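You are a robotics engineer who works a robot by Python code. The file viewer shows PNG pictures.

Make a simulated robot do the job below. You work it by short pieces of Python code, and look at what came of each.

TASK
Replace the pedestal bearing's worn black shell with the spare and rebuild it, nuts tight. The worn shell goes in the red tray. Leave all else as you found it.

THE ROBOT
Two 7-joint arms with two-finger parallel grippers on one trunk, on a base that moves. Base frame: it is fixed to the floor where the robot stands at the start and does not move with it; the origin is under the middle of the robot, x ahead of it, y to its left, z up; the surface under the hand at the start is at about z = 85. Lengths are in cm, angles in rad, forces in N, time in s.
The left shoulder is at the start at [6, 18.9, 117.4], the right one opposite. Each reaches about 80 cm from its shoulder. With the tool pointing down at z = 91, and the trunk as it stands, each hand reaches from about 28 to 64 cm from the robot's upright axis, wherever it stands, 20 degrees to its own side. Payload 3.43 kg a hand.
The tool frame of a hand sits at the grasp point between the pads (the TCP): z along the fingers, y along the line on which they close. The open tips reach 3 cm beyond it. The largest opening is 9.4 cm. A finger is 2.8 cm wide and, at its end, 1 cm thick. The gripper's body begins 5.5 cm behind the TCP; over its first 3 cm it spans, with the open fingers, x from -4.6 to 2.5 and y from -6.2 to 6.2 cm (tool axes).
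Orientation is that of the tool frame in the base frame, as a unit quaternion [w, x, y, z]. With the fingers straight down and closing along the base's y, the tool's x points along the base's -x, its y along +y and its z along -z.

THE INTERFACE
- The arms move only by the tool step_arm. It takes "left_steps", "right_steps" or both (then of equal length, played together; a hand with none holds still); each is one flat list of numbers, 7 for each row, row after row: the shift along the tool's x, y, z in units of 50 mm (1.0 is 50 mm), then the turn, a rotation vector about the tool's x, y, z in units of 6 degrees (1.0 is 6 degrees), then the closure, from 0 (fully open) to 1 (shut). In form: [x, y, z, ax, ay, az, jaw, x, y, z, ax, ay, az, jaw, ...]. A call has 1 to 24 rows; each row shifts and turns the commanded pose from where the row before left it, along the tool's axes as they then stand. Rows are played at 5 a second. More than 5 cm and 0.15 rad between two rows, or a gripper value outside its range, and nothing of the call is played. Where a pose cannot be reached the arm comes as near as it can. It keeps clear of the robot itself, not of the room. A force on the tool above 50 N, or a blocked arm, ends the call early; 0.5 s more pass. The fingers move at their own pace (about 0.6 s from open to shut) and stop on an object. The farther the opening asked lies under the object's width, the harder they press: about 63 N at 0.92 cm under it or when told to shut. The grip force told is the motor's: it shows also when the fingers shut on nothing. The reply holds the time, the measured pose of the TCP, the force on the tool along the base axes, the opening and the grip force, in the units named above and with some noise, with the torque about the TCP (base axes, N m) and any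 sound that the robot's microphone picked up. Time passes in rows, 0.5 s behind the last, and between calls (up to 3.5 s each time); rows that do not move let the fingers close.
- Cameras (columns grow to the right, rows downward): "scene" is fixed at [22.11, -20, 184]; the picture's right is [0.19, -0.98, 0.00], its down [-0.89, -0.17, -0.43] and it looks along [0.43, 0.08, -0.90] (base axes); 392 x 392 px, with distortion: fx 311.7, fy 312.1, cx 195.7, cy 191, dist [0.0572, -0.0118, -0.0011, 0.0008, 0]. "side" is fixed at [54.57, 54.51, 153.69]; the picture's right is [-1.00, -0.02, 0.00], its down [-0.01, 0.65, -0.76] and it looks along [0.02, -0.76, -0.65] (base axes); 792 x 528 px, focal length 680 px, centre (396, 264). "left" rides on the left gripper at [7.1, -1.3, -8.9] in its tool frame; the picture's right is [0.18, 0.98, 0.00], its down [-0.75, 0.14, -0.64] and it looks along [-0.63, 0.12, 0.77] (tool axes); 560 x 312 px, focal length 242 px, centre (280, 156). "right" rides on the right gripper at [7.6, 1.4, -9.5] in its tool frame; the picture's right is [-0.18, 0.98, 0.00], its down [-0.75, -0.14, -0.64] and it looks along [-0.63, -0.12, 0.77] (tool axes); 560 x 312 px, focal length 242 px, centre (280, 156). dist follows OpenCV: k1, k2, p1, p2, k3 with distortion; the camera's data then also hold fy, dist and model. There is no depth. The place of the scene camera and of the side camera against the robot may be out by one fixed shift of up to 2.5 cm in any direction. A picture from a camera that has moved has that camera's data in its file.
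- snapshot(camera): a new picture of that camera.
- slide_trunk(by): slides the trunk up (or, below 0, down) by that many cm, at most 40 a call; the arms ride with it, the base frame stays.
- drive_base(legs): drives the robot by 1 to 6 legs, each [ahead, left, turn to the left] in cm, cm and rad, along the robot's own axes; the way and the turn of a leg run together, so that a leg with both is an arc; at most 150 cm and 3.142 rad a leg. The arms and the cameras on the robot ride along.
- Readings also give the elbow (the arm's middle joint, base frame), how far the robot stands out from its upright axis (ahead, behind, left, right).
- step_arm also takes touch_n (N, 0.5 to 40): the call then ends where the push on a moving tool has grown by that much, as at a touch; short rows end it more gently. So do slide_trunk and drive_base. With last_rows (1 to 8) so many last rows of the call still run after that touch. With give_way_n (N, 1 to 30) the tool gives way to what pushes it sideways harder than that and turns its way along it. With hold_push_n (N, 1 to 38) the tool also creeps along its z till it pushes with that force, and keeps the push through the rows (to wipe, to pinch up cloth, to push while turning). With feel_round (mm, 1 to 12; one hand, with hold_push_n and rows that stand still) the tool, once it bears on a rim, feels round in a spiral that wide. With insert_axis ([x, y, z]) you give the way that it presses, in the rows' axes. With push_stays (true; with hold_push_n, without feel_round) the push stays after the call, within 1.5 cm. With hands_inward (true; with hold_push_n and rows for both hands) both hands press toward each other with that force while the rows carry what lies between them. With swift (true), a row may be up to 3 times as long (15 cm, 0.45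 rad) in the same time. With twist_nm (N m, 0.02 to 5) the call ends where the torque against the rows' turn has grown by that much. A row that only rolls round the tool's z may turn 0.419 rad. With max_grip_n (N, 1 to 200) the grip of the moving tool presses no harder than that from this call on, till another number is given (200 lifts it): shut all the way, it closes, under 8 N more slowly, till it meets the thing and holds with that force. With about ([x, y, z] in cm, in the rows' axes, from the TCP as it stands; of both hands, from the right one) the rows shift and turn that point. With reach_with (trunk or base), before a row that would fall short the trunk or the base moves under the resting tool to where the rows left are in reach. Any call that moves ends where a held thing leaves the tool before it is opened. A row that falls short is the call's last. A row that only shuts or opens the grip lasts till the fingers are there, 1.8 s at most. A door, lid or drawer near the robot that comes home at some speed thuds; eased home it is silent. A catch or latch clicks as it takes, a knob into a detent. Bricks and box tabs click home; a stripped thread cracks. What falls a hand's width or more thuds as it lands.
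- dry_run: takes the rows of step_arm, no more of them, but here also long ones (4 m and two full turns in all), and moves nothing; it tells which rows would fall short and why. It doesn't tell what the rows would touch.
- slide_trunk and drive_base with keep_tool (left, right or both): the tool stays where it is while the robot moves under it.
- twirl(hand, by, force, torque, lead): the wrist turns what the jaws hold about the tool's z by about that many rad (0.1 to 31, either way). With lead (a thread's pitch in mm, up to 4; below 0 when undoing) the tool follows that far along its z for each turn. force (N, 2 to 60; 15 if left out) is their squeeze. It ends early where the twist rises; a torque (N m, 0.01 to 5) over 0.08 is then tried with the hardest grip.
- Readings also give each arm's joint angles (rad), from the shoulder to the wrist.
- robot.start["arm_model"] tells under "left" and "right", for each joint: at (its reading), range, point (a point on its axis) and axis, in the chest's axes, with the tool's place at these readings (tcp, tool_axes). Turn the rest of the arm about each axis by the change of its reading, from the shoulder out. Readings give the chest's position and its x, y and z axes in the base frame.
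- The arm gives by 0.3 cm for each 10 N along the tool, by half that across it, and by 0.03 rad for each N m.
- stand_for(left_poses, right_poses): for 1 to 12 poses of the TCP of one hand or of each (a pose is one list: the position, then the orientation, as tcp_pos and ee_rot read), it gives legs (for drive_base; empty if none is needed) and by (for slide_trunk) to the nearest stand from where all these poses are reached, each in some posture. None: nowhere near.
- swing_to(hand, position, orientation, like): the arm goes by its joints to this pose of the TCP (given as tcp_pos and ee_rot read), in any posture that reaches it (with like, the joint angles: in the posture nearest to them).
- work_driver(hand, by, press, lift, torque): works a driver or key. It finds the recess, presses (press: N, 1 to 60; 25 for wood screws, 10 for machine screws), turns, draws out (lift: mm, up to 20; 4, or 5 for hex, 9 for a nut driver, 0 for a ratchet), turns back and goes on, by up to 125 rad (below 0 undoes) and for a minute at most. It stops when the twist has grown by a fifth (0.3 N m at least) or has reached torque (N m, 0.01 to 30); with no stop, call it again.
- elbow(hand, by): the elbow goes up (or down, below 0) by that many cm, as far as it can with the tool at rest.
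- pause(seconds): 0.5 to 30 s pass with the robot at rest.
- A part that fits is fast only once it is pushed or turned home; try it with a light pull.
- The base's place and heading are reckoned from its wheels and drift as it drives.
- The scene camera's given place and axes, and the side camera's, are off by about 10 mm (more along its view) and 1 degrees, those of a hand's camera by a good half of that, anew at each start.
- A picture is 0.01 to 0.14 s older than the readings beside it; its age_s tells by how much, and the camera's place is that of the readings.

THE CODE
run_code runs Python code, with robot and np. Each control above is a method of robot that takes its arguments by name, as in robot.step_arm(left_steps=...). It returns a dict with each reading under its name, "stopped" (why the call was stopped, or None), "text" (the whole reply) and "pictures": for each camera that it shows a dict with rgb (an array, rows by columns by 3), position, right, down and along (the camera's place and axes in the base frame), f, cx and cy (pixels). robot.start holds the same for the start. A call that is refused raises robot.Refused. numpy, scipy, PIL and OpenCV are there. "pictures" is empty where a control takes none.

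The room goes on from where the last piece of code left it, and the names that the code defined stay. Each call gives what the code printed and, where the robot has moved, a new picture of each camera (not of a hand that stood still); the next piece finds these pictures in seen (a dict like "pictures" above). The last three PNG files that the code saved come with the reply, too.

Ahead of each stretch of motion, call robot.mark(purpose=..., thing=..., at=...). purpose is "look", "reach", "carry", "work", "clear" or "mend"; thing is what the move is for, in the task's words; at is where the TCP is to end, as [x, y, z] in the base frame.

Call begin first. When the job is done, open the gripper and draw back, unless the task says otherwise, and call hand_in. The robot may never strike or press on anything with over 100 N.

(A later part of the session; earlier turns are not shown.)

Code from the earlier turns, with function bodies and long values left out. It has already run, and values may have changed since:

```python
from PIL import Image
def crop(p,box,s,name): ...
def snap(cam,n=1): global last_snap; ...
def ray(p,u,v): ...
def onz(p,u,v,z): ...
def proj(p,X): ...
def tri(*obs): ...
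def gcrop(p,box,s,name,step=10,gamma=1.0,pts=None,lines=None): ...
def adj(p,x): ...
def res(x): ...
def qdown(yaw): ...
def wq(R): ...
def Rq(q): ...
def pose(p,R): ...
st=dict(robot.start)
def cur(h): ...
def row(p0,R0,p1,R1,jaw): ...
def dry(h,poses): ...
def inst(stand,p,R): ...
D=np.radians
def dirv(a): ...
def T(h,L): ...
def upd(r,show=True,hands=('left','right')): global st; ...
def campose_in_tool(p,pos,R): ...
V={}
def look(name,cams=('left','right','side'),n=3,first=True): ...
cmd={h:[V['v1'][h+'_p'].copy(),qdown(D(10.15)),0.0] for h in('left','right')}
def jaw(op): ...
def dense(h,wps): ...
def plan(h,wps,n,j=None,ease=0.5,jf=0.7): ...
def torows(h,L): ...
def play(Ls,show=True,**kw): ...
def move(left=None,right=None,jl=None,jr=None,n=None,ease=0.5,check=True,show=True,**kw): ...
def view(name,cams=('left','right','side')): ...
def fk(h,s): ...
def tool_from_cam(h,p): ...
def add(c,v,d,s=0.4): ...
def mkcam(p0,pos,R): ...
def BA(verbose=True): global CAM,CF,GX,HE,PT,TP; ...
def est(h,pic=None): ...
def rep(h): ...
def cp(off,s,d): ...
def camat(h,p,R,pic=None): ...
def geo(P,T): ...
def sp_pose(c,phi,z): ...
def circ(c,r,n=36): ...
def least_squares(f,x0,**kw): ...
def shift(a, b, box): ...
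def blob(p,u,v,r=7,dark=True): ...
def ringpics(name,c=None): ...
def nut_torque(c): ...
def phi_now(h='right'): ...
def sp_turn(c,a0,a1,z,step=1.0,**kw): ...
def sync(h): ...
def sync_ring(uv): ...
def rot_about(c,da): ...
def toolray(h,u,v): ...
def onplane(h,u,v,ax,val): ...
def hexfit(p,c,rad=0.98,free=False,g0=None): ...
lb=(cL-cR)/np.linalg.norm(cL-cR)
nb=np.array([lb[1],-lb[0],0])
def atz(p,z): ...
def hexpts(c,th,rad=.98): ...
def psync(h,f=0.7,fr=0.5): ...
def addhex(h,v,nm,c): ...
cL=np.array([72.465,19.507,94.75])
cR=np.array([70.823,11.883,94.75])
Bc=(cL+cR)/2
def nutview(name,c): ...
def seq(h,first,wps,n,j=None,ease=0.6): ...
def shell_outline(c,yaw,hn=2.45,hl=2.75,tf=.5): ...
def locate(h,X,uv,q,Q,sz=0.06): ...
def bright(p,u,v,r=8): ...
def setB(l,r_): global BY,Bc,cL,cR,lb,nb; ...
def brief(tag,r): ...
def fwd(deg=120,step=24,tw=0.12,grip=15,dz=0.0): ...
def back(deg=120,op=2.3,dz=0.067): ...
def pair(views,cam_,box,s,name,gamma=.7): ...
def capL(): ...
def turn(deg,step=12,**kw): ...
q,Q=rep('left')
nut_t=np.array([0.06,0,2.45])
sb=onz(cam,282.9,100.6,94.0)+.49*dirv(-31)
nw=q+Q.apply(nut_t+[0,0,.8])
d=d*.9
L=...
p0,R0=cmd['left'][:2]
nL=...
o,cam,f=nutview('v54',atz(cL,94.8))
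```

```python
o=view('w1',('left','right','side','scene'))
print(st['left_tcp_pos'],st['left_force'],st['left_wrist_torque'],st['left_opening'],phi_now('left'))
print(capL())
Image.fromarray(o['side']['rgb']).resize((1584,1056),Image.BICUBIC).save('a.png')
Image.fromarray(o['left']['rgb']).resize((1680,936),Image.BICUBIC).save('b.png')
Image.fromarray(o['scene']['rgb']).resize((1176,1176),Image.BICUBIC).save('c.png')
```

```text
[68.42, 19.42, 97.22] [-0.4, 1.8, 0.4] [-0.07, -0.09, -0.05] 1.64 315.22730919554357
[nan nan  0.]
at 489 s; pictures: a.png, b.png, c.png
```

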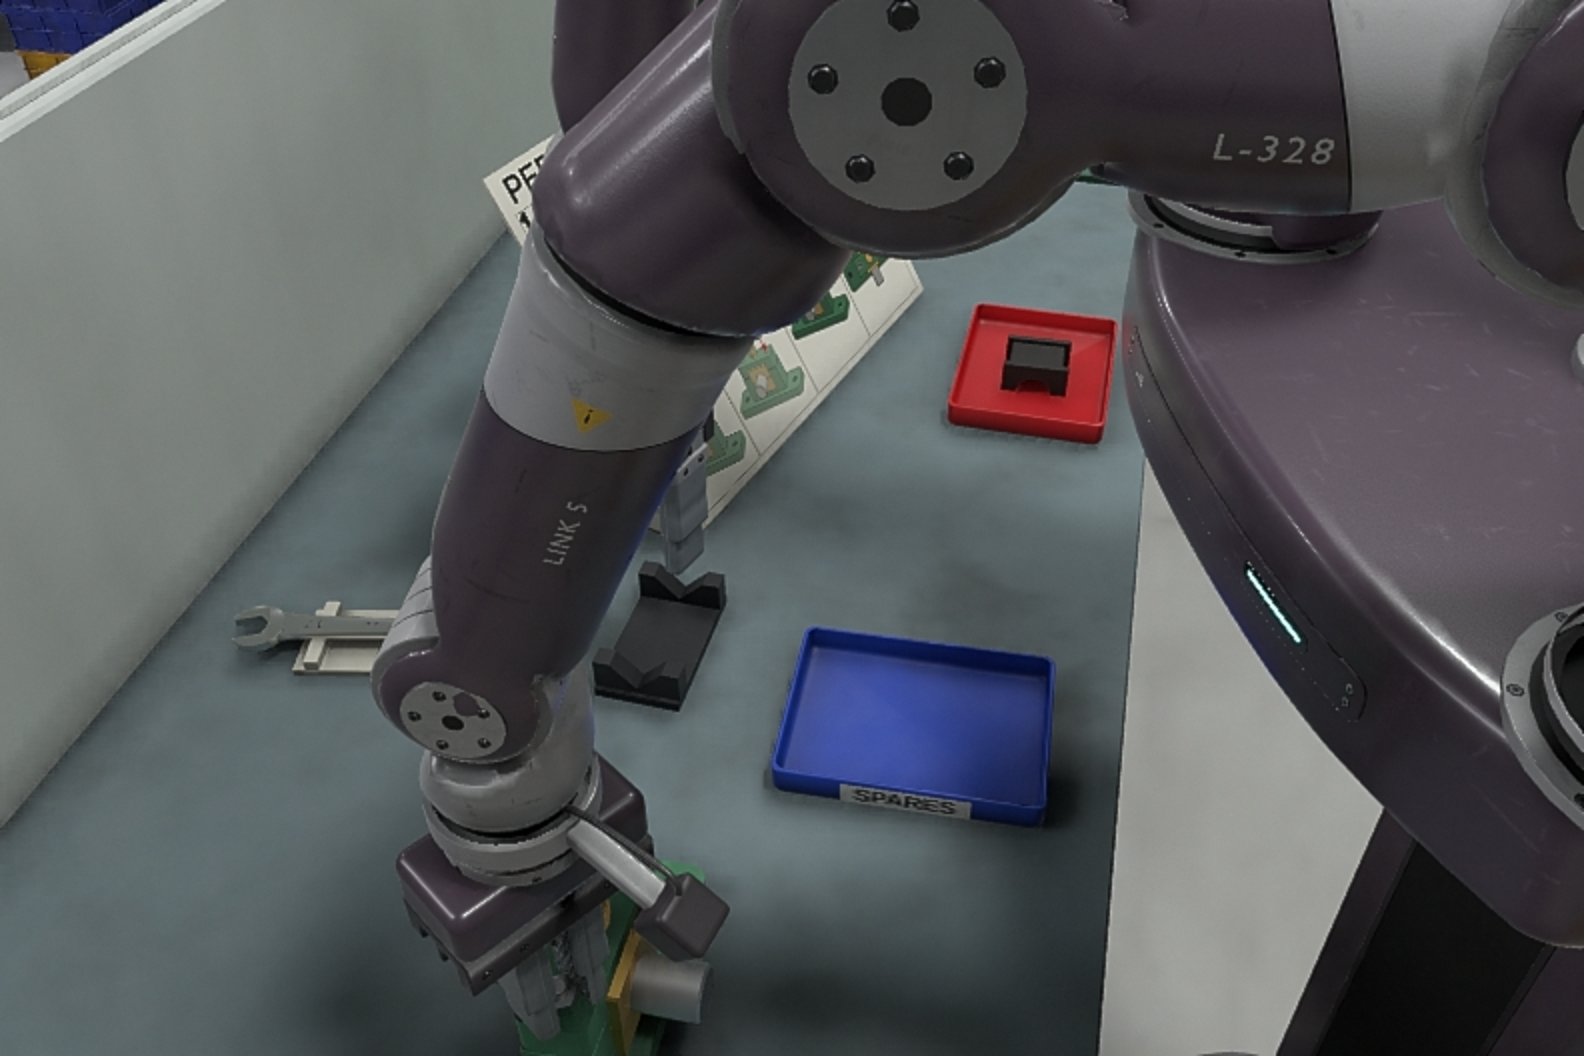

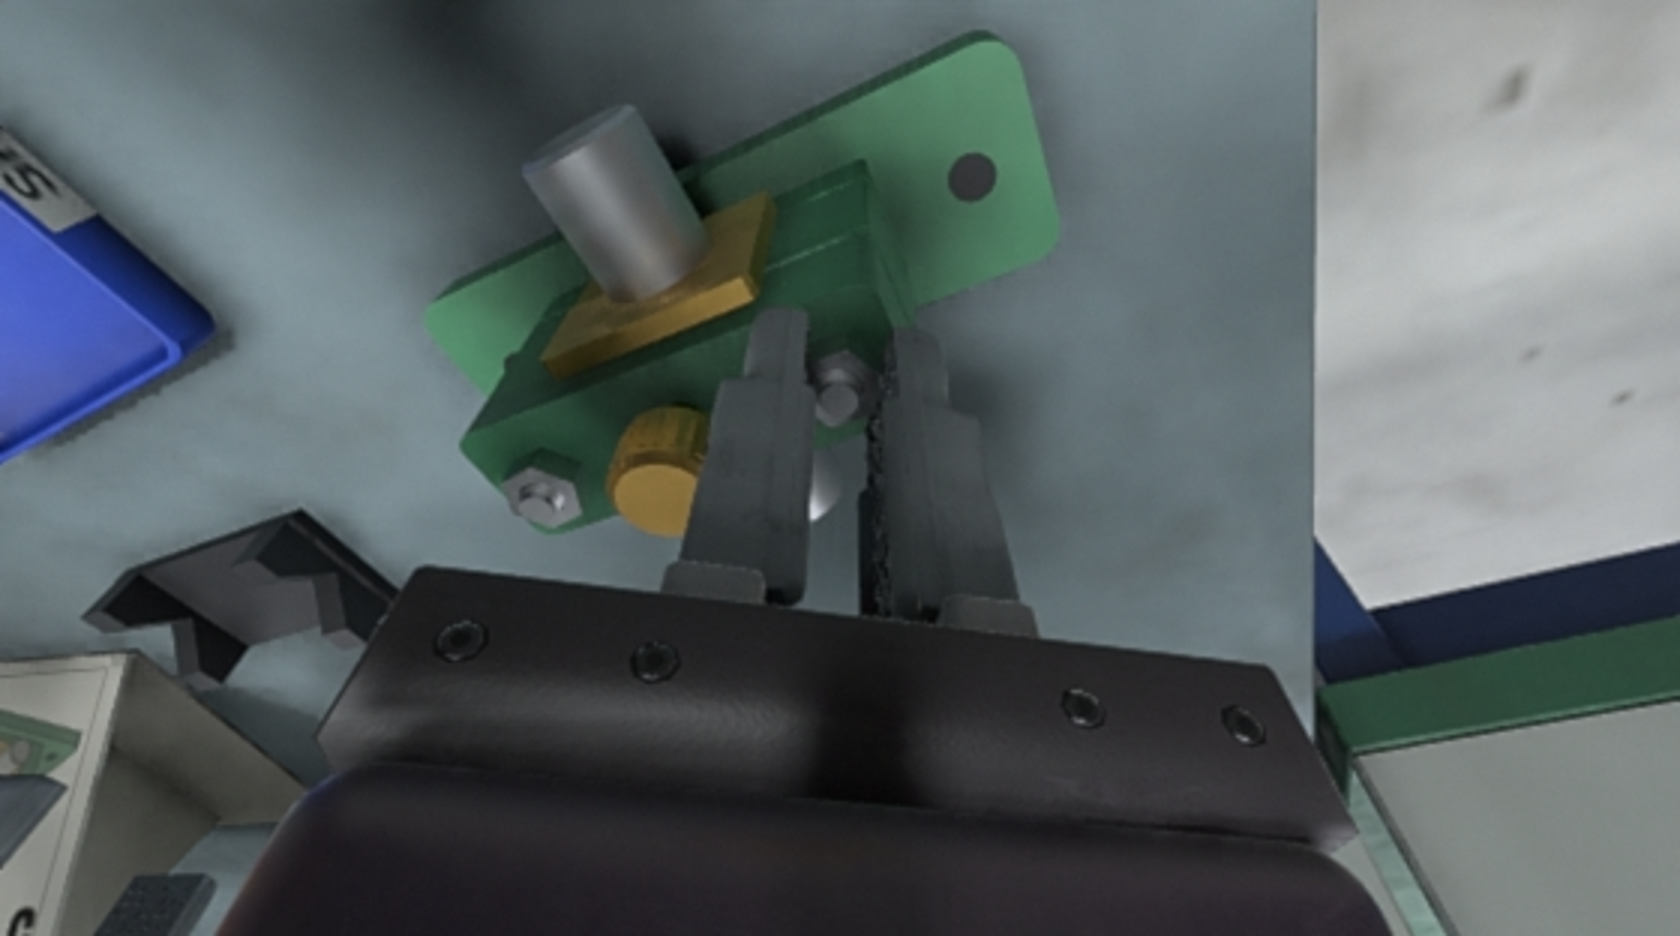

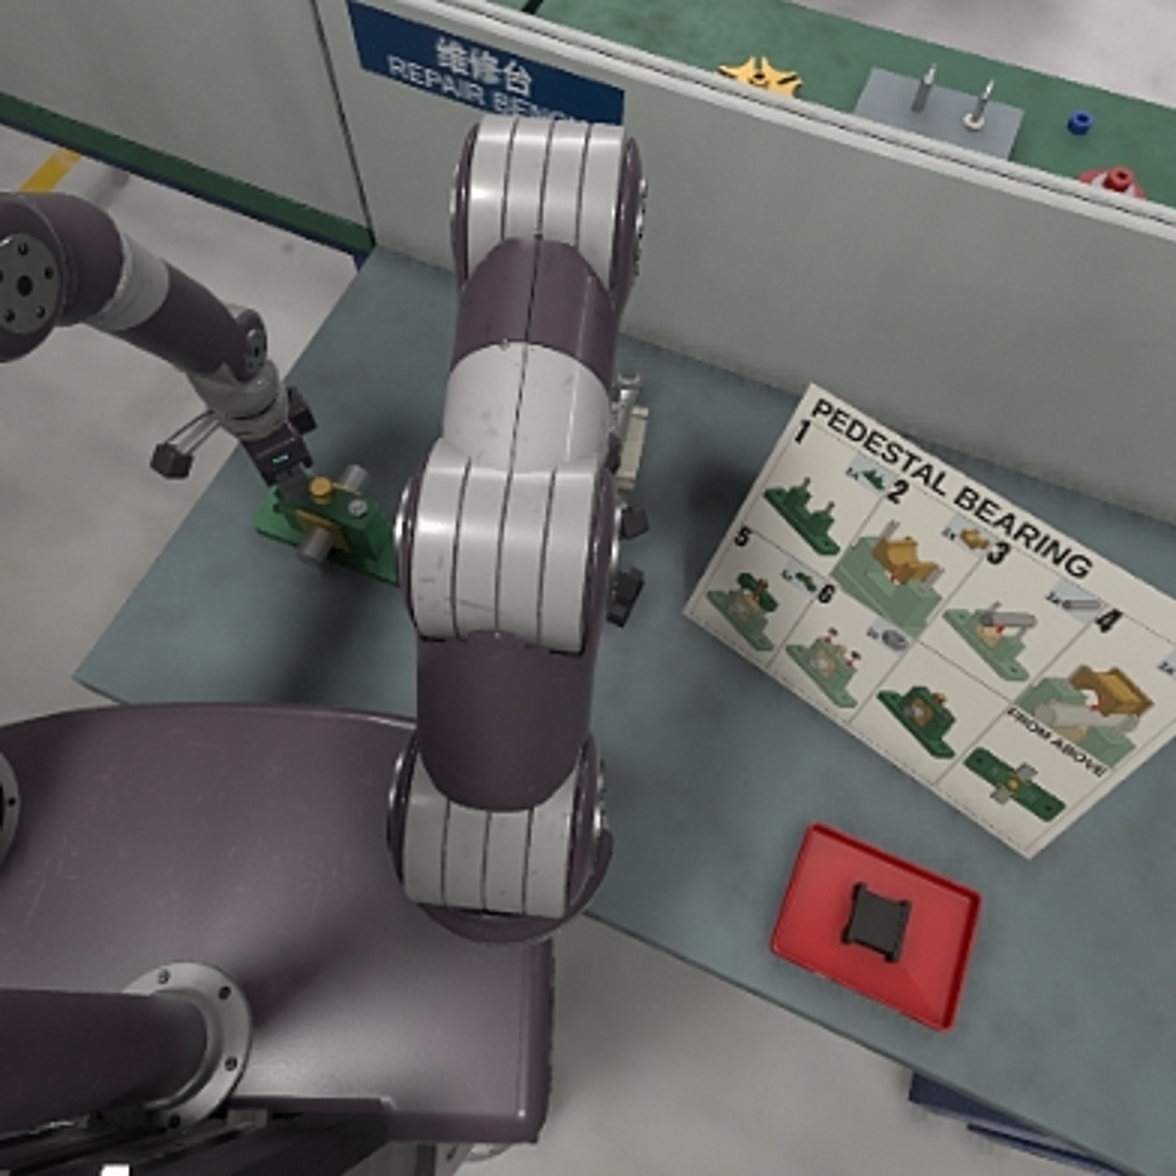

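```python
o=V['w1']
gcrop(o['left'],(140,40,330,190),7,'a.png',gamma=0.7)
gcrop(o['side'],(230,420,370,528),9,'b.png',gamma=0.7)
Image.fromarray(o['right']['rgb']).resize((1680,936),Image.BICUBIC).save('c.png')
print(last_snap['text'][:1500]); print({k:v for k,v in st.items() if k!='text'})
```

```text
...,
        [186, 180, 178],
        [187, 181, 179],
        [188, 181, 179]],

       [[115, 116, 110],
        [116, 117, 111],
        [115, 116, 110],
        ...,
        [187, 181, 179],
        [187, 181, 179],
        [185, 178, 176]],

       [[115, 117, 110],
        [114, 116, 109],
        [114, 116, 110],
        ...,
        [187, 182, 179],
        [187, 181, 179],
        [186, 180, 178]],

       ...,

       [[ 26,  24,  25],
        [116, 114, 114],
        [ 83,  82,  83],
        ...,
        [102, 112, 112],
        [102, 112, 112],
        [102, 112, 113]],

       [[ 15,  13,  14],
        [126, 124, 125],
        [ 83,  82,  82],
        ...,
        [101, 110, 110],
        [103, 111, 112],
        [101, 111, 112]],

       [[ 14,  12,  13],
        [119, 118, 117],
        [ 78,  78,  77],
        ...,
        [101, 110, 110],
        [101, 110, 111],
        [102, 112, 112]]], shape=(392, 392, 3), dtype=uint8)}, 'right': {'position': array([ 26.29,  -7.16, 120.6 ]), 'right': array([0.183, 0.983, 0.001]), 'down': array([ 0.754, -0.141,  0.642]), 'along': array([ 0.631, -0.117, -0.767]), 'f': 241.5, 'cx': 280.0, 'cy': 156.0, 'age_s': 0.055, 'rgb': array([[[ 50,  62,  92],
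        [ 43,  56,  84],
        [ 38,  51,  76],
        ...,
        [159, 159, 157],
        [157, 157, 154],
        [159, 158, 155]],

       [[ 40,  50,  75],
        [ 39,  49,  73],
        [ 38,  49,  71],
        ...,
        [160, 161, 157],
        [157, 158, 154],
        [158, 158, 154]],

       [[ 60,  68,  89],
        [ 61,  69,  89],
        [ 63,  71,  91],
        ...,
        [158, 159, 154],
        [158, 159, 155],
        [158, 158, 154]],

       ...,

       [[222, 220, 210],
        [221, 219, 209],
        [221, 219, 209],
        ...,
        [123, 127, 123],
        [123, 128, 123],
        [123, 128, 123]],

       [[221, 219, 209],
        [222, 221, 210],
        [221, 220, 209],
        ...,
        [123, 127, 123],
        [122, 127, 122],
        [122, 127, 122]],

       [[220, 219, 209],
        [222, 221, 209],
        [221, 221, 209],
        ...,
        [123, 127, 124],
        [122, 126, 121],
        [124, 127, 122]]], shape=(312, 560, 3), dtype=uint8)}, 'left': {'position': array([ 32.79,  26.78, 122.32]), 'right': array([-0.183,  0.983,  0.   ]), 'down': array([0.753, 0.14 , 0.642]), 'along': array([ 0.631,  0.118, -0.766]), 'f': 241.5, 'cx': 280.0, 'cy': 156.0, 'age_s': 0.028, 'rgb': array([[[ 38,  58, 139],
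        [ 43,  61, 145],
        [ 44,  63, 148],
        ...,
        [149, 152, 149],
        [148, 151, 149],
        [147, 150, 148]],

       [[ 42,  61, 142],
        [ 43,  61, 144],
        [ 42,  61, 145],
        ...,
        [149, 152, 149],
        [148, 151, 149],
        [148, 152, 151]],

       [[ 41,  60, 140],
        [ 43,  62, 144],
        [ 43,  62, 144],
        ...,
        [148, 150, 148],
        [148, 150, 149],
        [147, 151, 150]],

       ...,

       [[126, 134, 131],
        [127, 134, 131],
        [127, 134, 132],
        ...,
        [ 33,  42,  42],
        [ 35,  43,  42],
        [ 35,  44,  42]],

       [[127, 134, 132],
        [127, 134, 132],
        [127, 134, 132],
        ...,
        [ 33,  42,  42],
        [ 34,  42,  41],
        [ 35,  43,  43]],

       [[128, 136, 134],
        [126, 134, 131],
        [127, 135, 132],
        ...,
        [ 33,  42,  42],
        [ 34,  43,  43],
        [ 34,  42,  43]]], shape=(312, 560, 3), dtype=uint8)}, 'side': {'position': array([ 54.57,  54.51, 153.69]), 'right': array([-1.   , -0.022,  0.   ]), 'down': array([-0.014,  0.651, -0.759]), 'along': array([ 0.017, -0.759, -0.651]), 'f': 680.1, 'cx': 396.0, 'cy': 264.0, 'age_s': 0.092, 'rgb': array([[[  5,  10,  38],
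        [ 37,  42,  78],
        [ 31,  36,  77],
        ...,
        [115, 114, 112],
        [116, 115, 113],
        [115, 114, 111]],

       [[  6,  11,  44],
        [ 37,  42,  81],
        [ 31,  36,  78],
        ...,
        [114, 114, 111],
        [114, 114, 111],
        [114, 114, 110]],

       [[ 30,  35,  76],
        [ 39,  44,  88],
        [ 38,  44,  89],
        ...,
        [115, 116, 112],
        [116, 117, 113],
        [114, 116, 111]],

       ...,

       [[ 95, 107, 108],
        [ 93, 105, 107],
        [ 93, 105, 108],
        ...,
        [ 35,  31,  34],
        [ 34,  31,  34],
        [ 35,  31,  35]],

       [[ 93, 106, 107],
        [ 93, 106, 107],
        [ 93, 106, 108],
        ...,
        [ 36,  33,  36],
        [ 35,  32,  35],
        [ 34,  31,  35]],

       [[ 92, 106, 108],
        [ 93, 107, 108],
        [ 93, 107, 108],
        ...,
        [ 35,  32,  36],
        [ 34,  32,  35],
        [ 34,  31,  36]]], shape=(528, 792, 3), dtype=uint8)}}, 'arm_model': {'left': {'at': [0.26738, 0.12863, 0.23248, 1.82876, -0.00017, 0.9519, -0.26738], 'range': [[-2.25147, 2.25147], [-0.31416, 2.70526], [-0.45379, 1.65806], [0.03491, 2.56563], [-2.86234, 2.86234], [-2.00713, 0.95993], [-3.00197, 3.00197]], 'point': [[5.89, 18.83, -9.95], [5.88, 18.83, 0.05], [7.83, 19.36, 15.8], [16.35, 21.69, 29.44], [25.1, 24.09, 27.25], [39.56, 28.05, 16.6], [39.56, 28.05, 9.6]], 'axis': [[-0.001, -0.0005, 1.0], [-0.2642, 0.9645, 0.0002], [-0.2642, 0.9645, 0.0002], [-0.2642, 0.9645, 0.0002], [-0.7861, -0.2155, 0.5793], [-0.2642, 0.9645, 0.0003], [-0.001, -0.0006, 1.0]], 'slides': [False, False, False, False, False, False, False], 'tcp': [39.58, 28.06, -3.9], 'tool_axes': [[-1.0, 0.0, -0.001], [0.0, 1.0, 0.0006], [0.001, 0.0006, -1.0]]}, 'right':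 {'at': [-0.35256, 0.02147, 0.23038, 2.07921, -0.00017, 0.81036, 0.35273], 'range': [[-2.25147, 2.25147], [-0.31416, 2.70526], [-0.45379, 1.65806], [0.03491, 2.56563], [-2.86234, 2.86234], [-2.00713, 0.95993], [-3.00197, 3.00197]], 'point': [[5.89, -18.93, -9.96], [5.88, -18.94, 0.04], [6.19, -18.83, 15.91], [13.04, -16.31, 30.43], [21.17, -13.31, 26.99], [33.69, -8.71, 14.32], [33.7, -8.7, 7.32]], 'axis': [[0.001, 0.0005, -1.0], [-0.3453, 0.9385, 0.0001], [-0.3453, 0.9385, 0.0001], [-0.3453, 0.9385, 0.0001], [0.6807, 0.2506, -0.6884], [-0.3454, 0.9385, 0.0], [0.0012, 0.0005, -1.0]], 'slides': [False, False, False, False, False, False, False], 'tcp': [33.72, -8.7, -6.18], 'tool_axes': [[-1.0, 0.0, -0.0012], [0.0, 1.0, 0.0005], [0.0012, 0.0005, -1.0]]}}, 'left_mean force': [-0.23, 0.47, -0.57], 'right_mean force': [0.13, -0.23, -0.16], "left joints allow a turn about the tool's z of": [2.269, -3.665], "right joints allow a turn about the tool's z of": [3.84, -1.92], 'stopped in row 5 (right hand)': "the force on the tool changed by as much as was asked; the commanded pose now lies on the row's line, as far along as the tool got", 'fingers rolled': 9.076, 'strokes': 4, 'stopped in row 5 (left hand)': "the force on the tool changed by as much as was asked; the commanded pose now lies on the row's line, as far along as the tool got", 'stopped in row 12 (right hand)': "the force on the tool changed by as much as was asked; the commanded pose now lies on the row's line, as far along as the tool got", 'stopped in row 11 (left hand)': "the force on the tool changed by as much as was asked; the commanded pose now lies on the row's line, as far along as the tool got", 'stopped in row 6 (left hand)': "the force on the tool changed by as much as was asked; the commanded pose now lies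 on the row's line, as far along as the tool got", 'stopped in row 8 (left hand)': "the force on the tool changed by as much as was asked; the commanded pose now lies on the row's line, as far along as the tool got", 'stopped in row 7 (left hand)': 'the torque grew by the amount asked; the commanded pose is now the measured one', 'stopped in row 9 (left hand)': "the force on the tool changed by as much as was asked; the commanded pose now lies on the row's line, as far along as the tool got", 'stopped in row 3 (left hand)': 'the torque grew by the amount asked; the commanded pose is now the measured one'}
at 489 s; pictures: a.png, b.png, c.png
```

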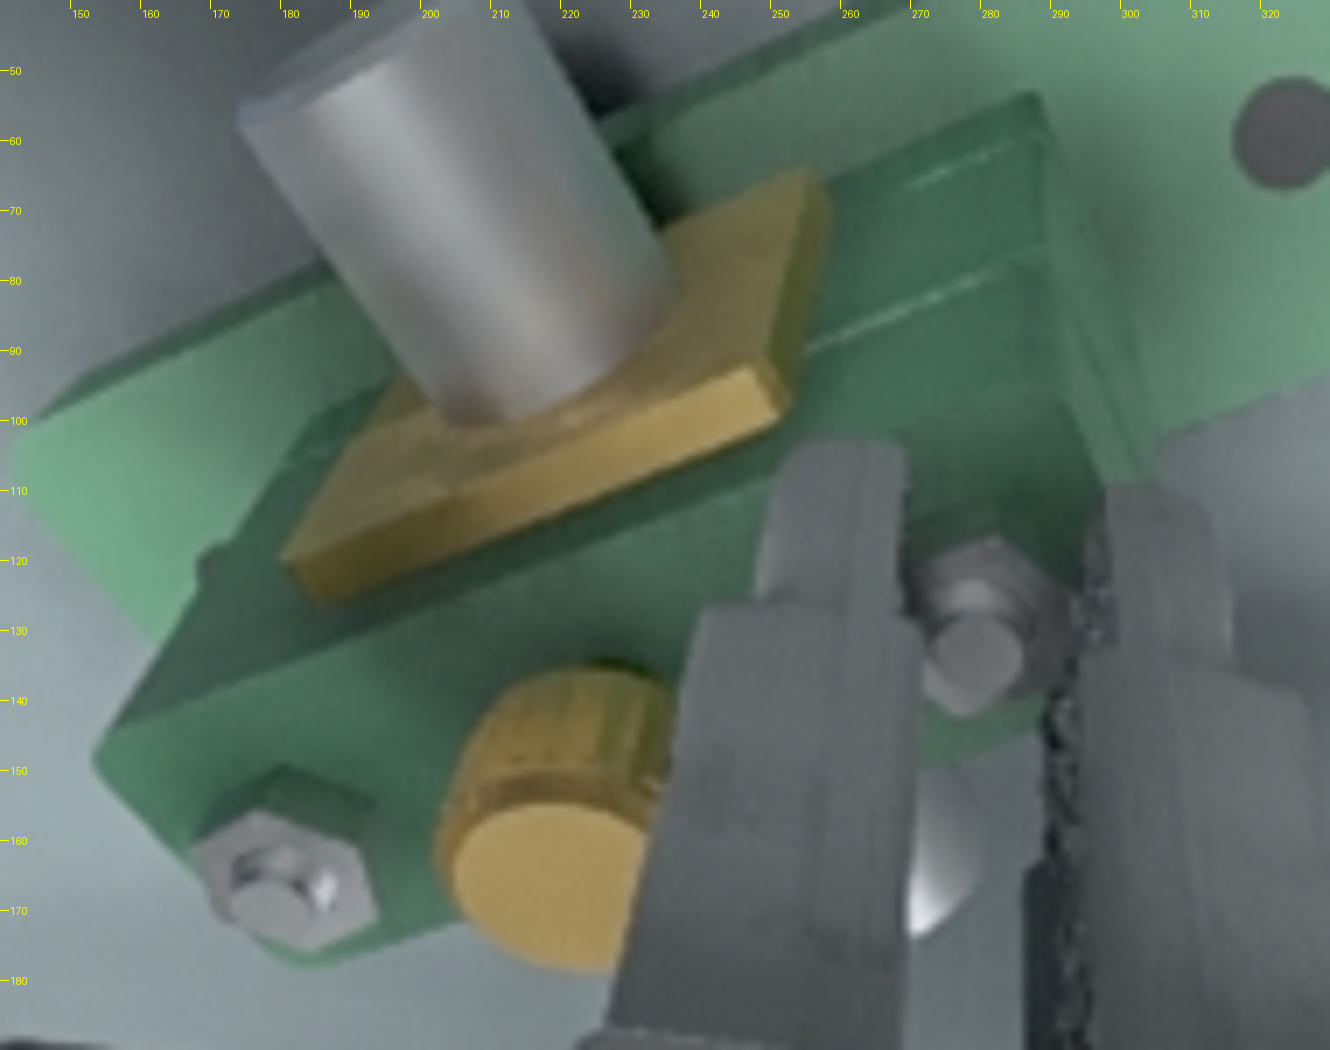

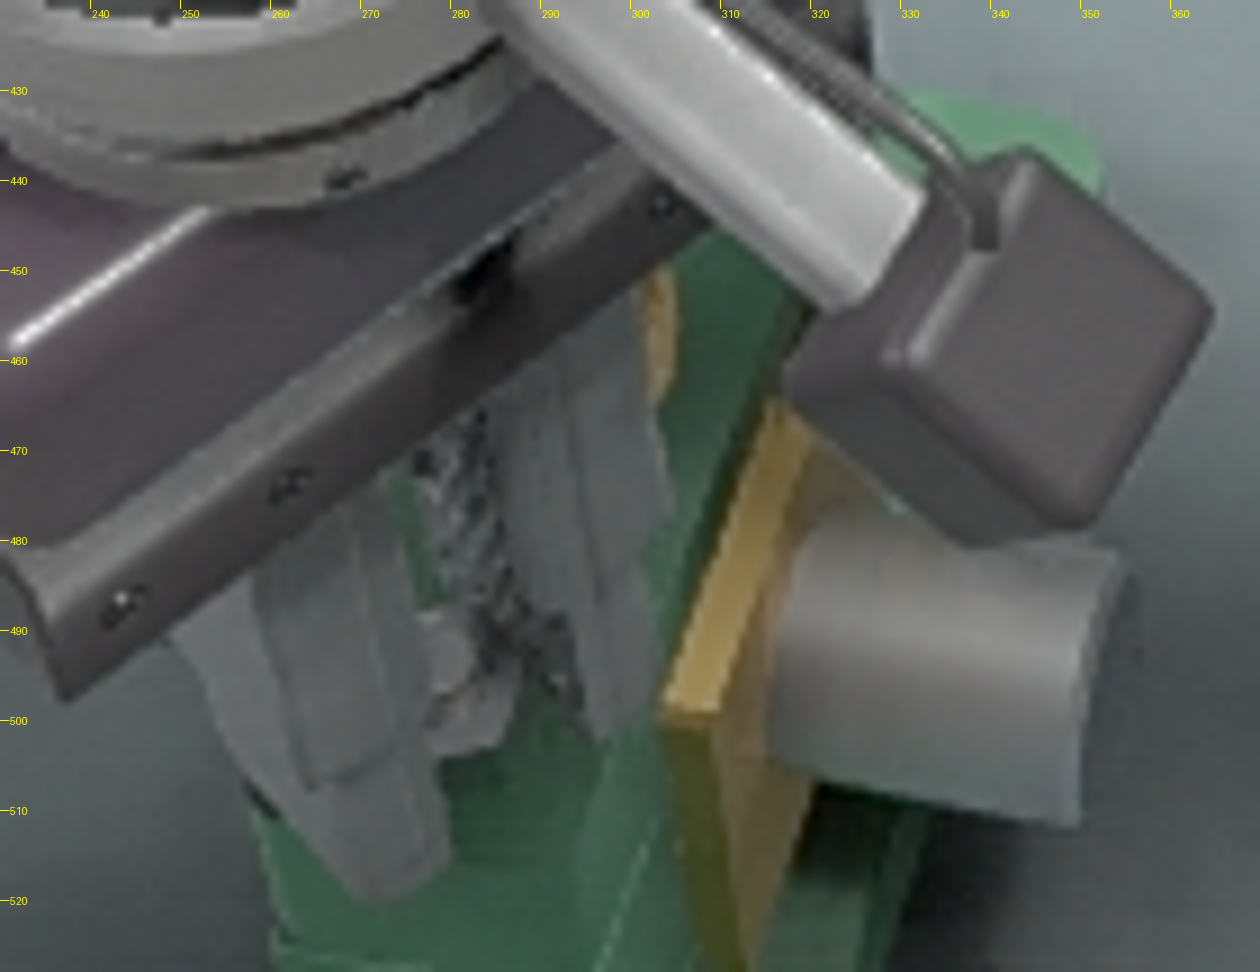

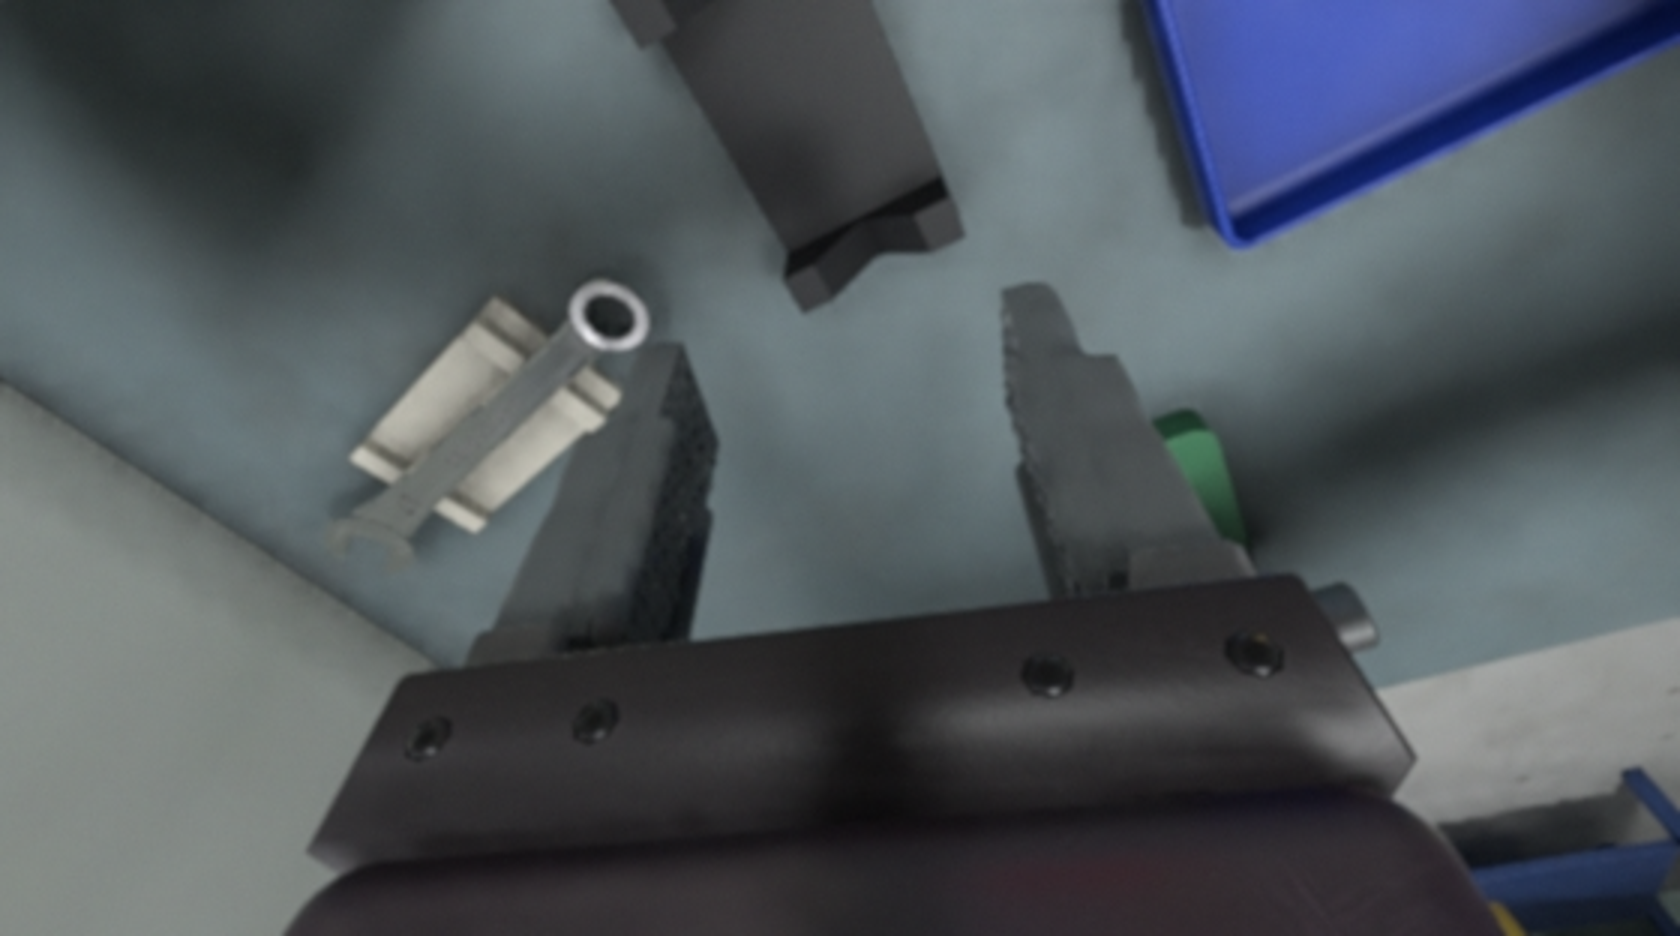

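```python
robot.mark(purpose='work',thing='left nut',at=[68.35,19.36,97.24])
r=robot.step_arm(left_steps=[0,0,0,0,0,0,1.0]*2+[0,0,0,0,0,5/6,1.0]*20,twist_nm=0.35,max_grip_n=60);cmd['left'][2]=1.0;brief('snug',r)
o=view('w2',('left','side'))
gcrop(o['left'],(140,30,380,200),6,'a.png',gamma=0.7)
gcrop(o['side'],(230,420,370,528),9,'b.png',gamma=0.7)
```

```text
snug [68.41 19.4  97.21] yaw 279.8 F [-0.7, 1.1, -0.2] T [-0.04, 0.09, -0.17] open 1.59 63.1 ['stopped in row 10 (left hand): the torque grew by the amount asked; the commanded pose is now the measured one']
at 493 s; pictures: scene, left, side, a.png, b.png
```

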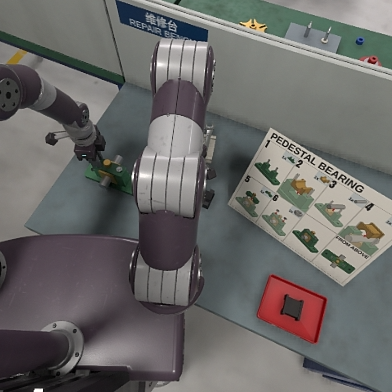

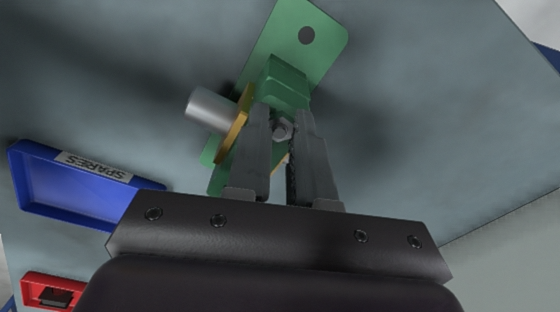

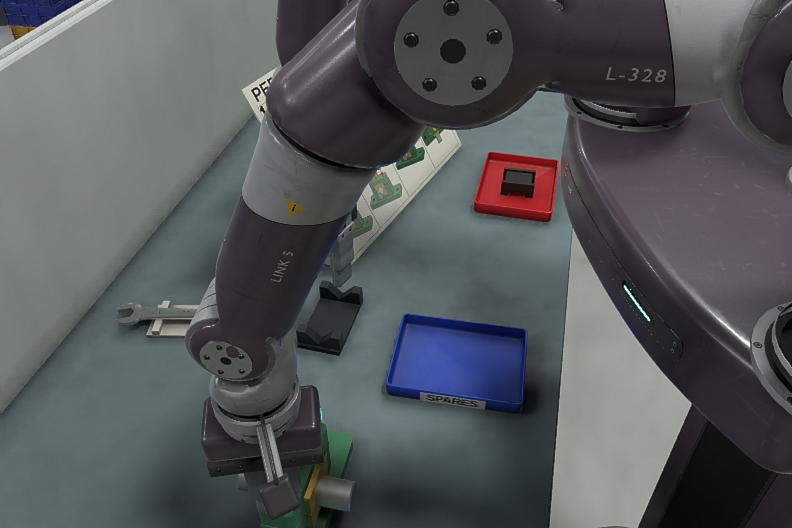

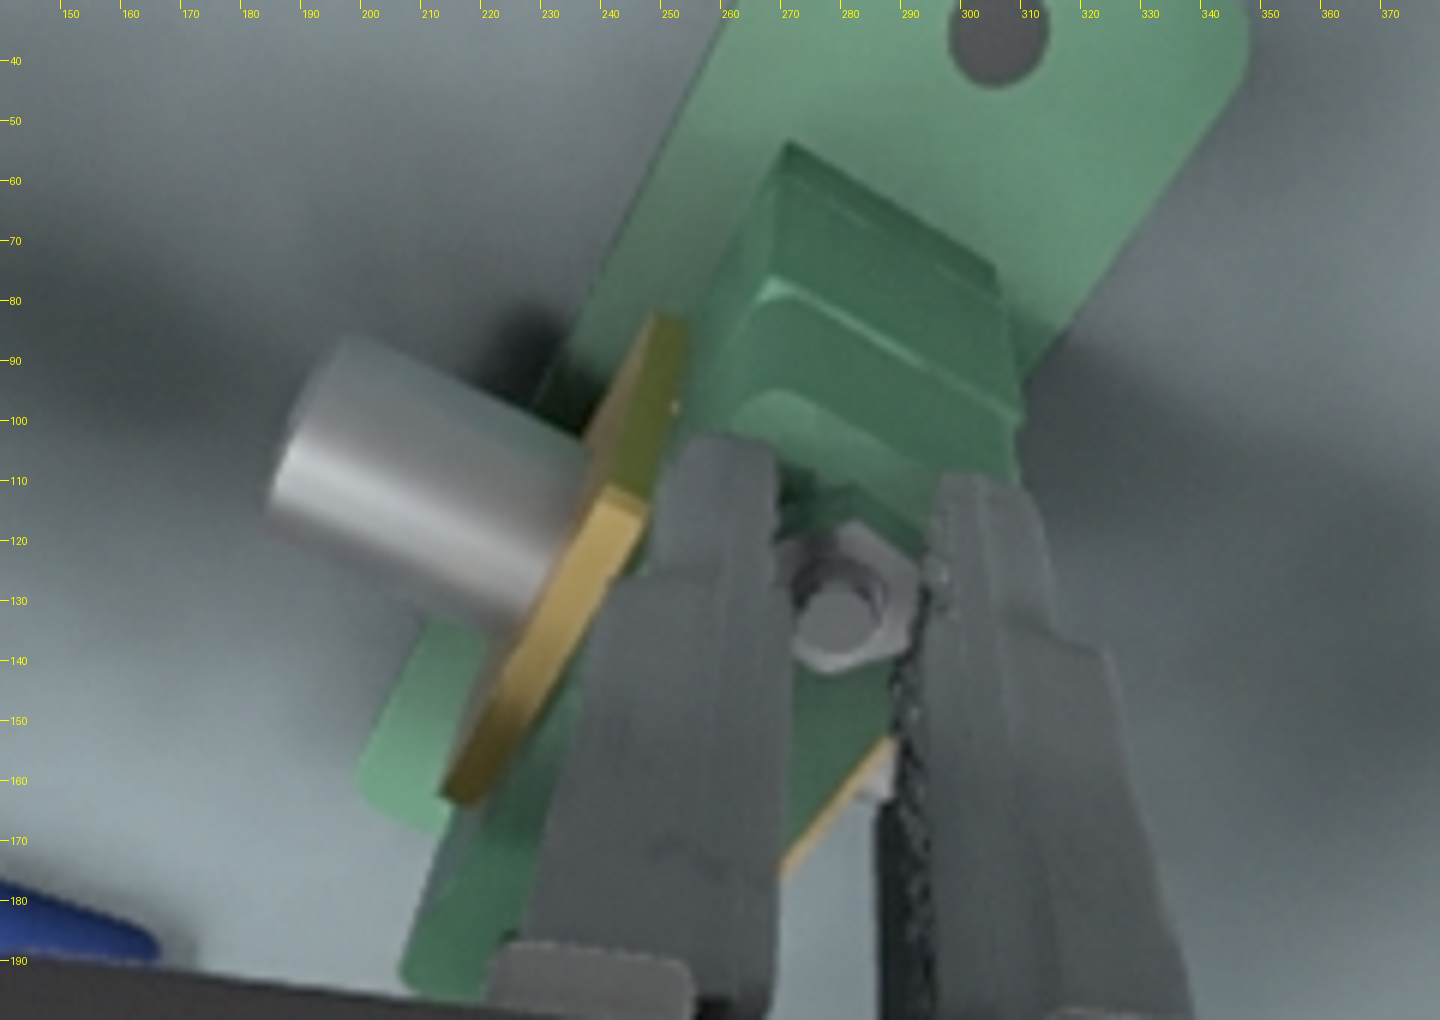

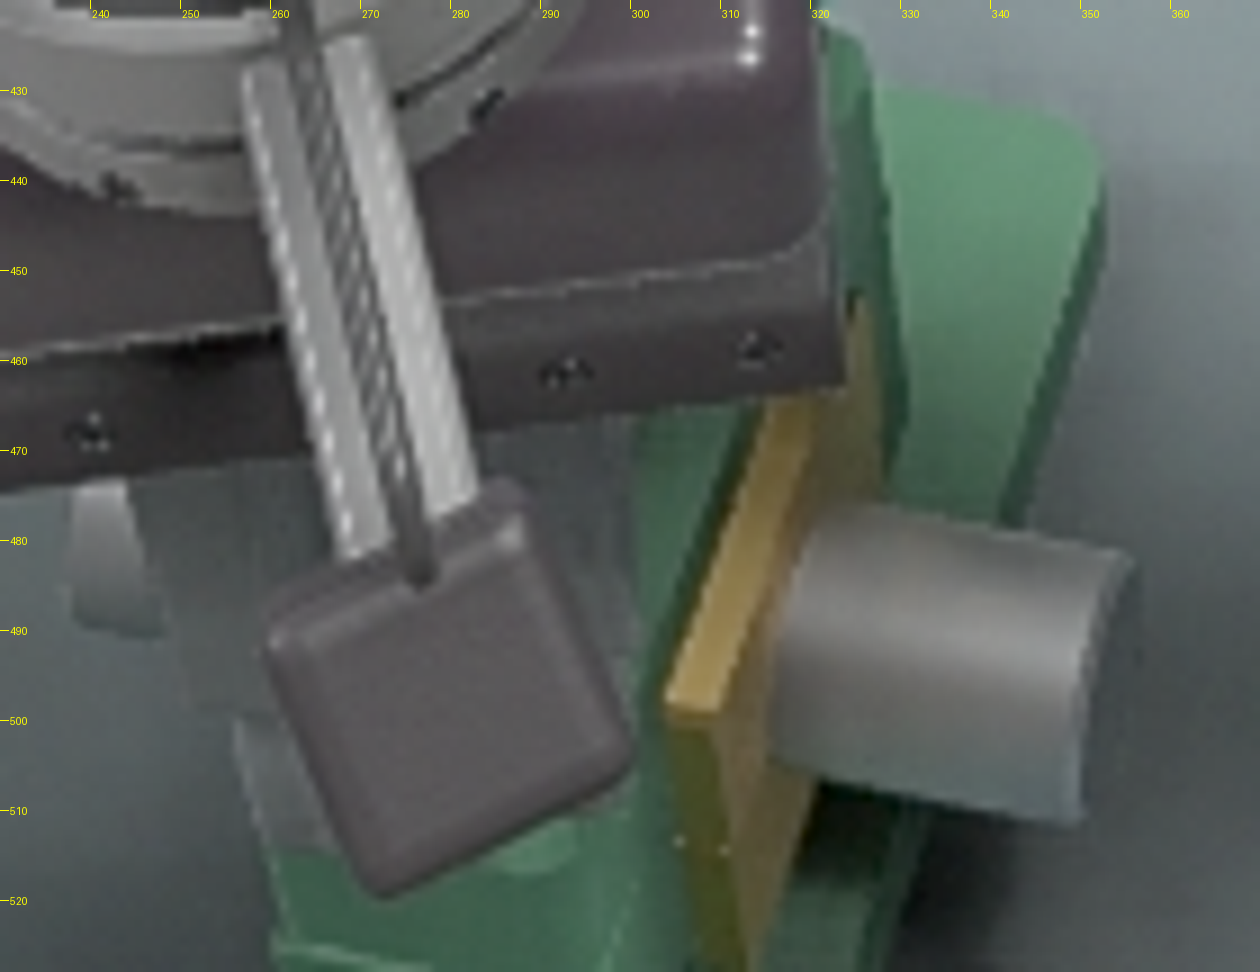

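```python
r=turn(48,step=2,twist_nm=0.75)
o=view('w3',('left','side'))
print(shift(V['w2']['side'],o['side'],(330,425,356,450)))
gcrop(o['left'],(140,30,380,200),6,'a.png',gamma=0.7)
```

```text
turn [68.39 19.4  97.2 ] yaw 233.4 F [-2.1, 0.1, 0.2] T [-0.05, 0.11, 0.55] open 1.58 62.8 []
[0.011 0.032 0.999]
at 499 s; pictures: scene, left, side, a.png
```

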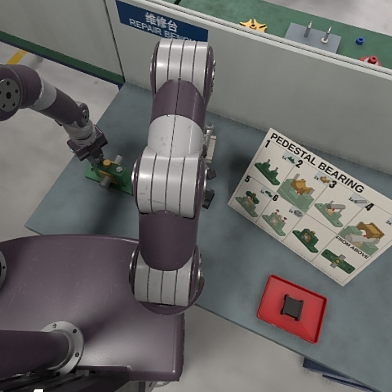

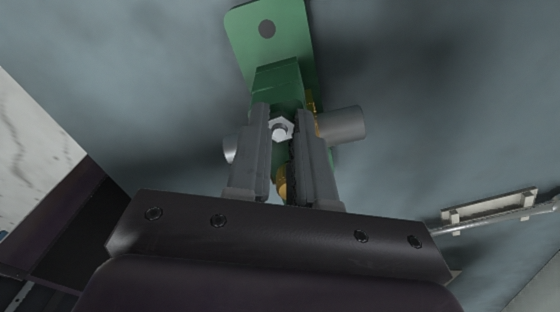

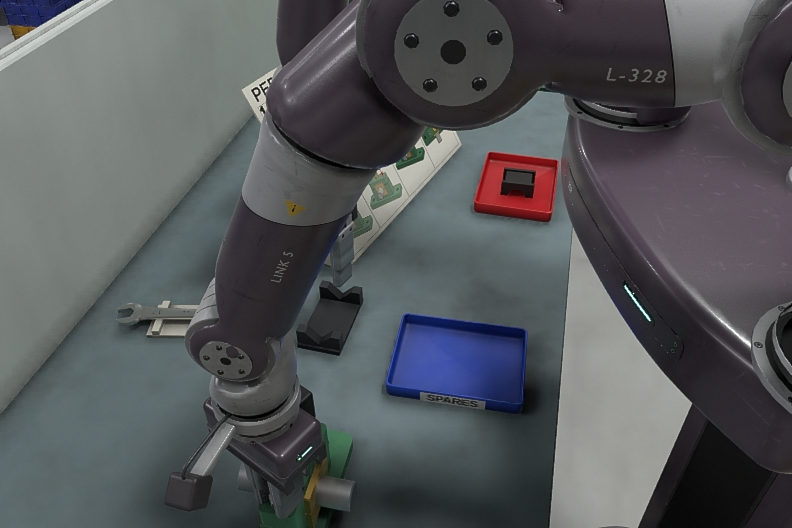

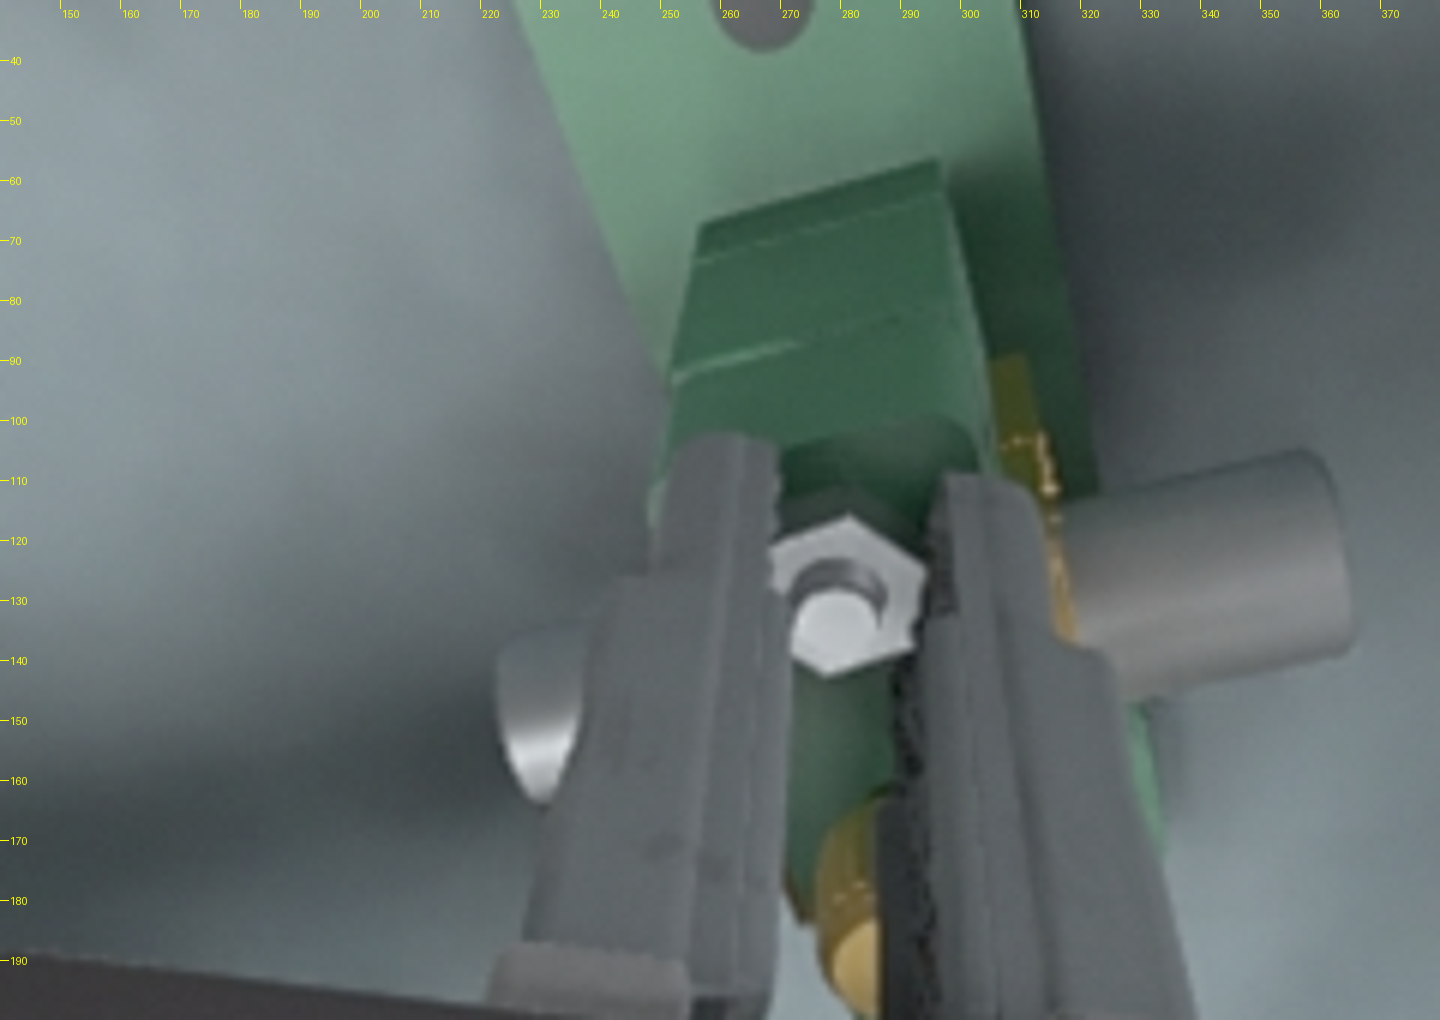

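```python
q,Q=est('left');print('gripping L at',q,phi_now('left'))
cam=camat('left',q,Q,V['w3']['left']);f=hexfit(cam,cL,free=True);print(f,'in tool',Q.inv().apply(f[1]-q));NUT_T=Q.inv().apply(f[1]-q)
o1=V['w1'];cam1=camat('left',o1['left_p'],o1['left_R'],o1['left']);print('R in w1',hexfit(cam1,cR,free=True))
sync('left');cmd['left'][2]=1.0
tgt=atz(cR,99.4)
robot.mark(purpose='reach',thing='right nut',at=[float(x) for x in atz(cR,97.22)])
p0,R0=cmd['left'][:2];j=jaw(2.3)
first=[(p0,R0,j)]
L=seq('left',first,[(atz(p0,99.0),R0),(atz(p0*0.85+tgt*0.15,100.3),qdown(D(-112))),(atz((p0+tgt)/2,100.7),qdown(D(-80))),(atz(p0*0.08+tgt*0.92,100.2),qdown(D(-48))),(tgt,qdown(D(-40)))],21,ease=0.5)
print(robot.dry_run(left_steps=torows('left',L))['text'][:300])
for p,R,_ in L:
    x=R.apply([-1,0,0]);print(np.round([(p-Bc)@lb,(p-Bc)@nb,p[2],np.degrees(np.arctan2(x[1],x[0]))],2))
rows=np.array(torows('left',L)).reshape(-1,7);print(np.abs(rows[:,3:6]).max()*D(6))
```

```text
gripping L at [68.397 19.391 97.268] 233.3867338006761
(np.float64(-5.9), array([68.375, 19.34 , 94.75 ]), np.float64(54.8)) in tool [-0.048  0.02   2.518]
R in w1 (np.float64(27.0), array([67.011, 11.764, 94.75 ]), np.float64(25.0))
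every row is in reach
[   3.9     0.02   97.27 -126.65]
[   3.9     0.02   98.58 -126.65]
[   3.88    0.02   99.2  -125.46]
[   3.75    0.02   99.58 -122.74]
[   3.48    0.02   99.91 -119.53]
[   3.09    0.02  100.17 -115.72]
[   2.67    0.01  100.32 -111.27]
[   2.25    0.01  100.43 -106.2 ]
[   1.79    0.01  100.53 -100.59]
[  1.29   0.01 100.61 -94.54]
[  0.74   0.01 100.67 -88.21]
[  0.17   0.01 100.7  -81.79]
[ -0.44   0.01 100.69 -75.47]
[ -1.07   0.01 100.65 -69.42]
[ -1.68   0.   100.57 -63.8 ]
[ -2.23   0.   100.48 -58.73]
[ -2.68   0.   100.38 -54.29]
[ -3.05   0.   100.28 -50.48]
[ -3.33   0.   100.17 -47.26]
[ -3.55   0.    99.94 -44.54]
[ -3.73   0.    99.67 -42.17]
[ -3.89   0.    99.4  -40.  ]
0.11206459373986205
at 499 s; pictures: scene, side
```

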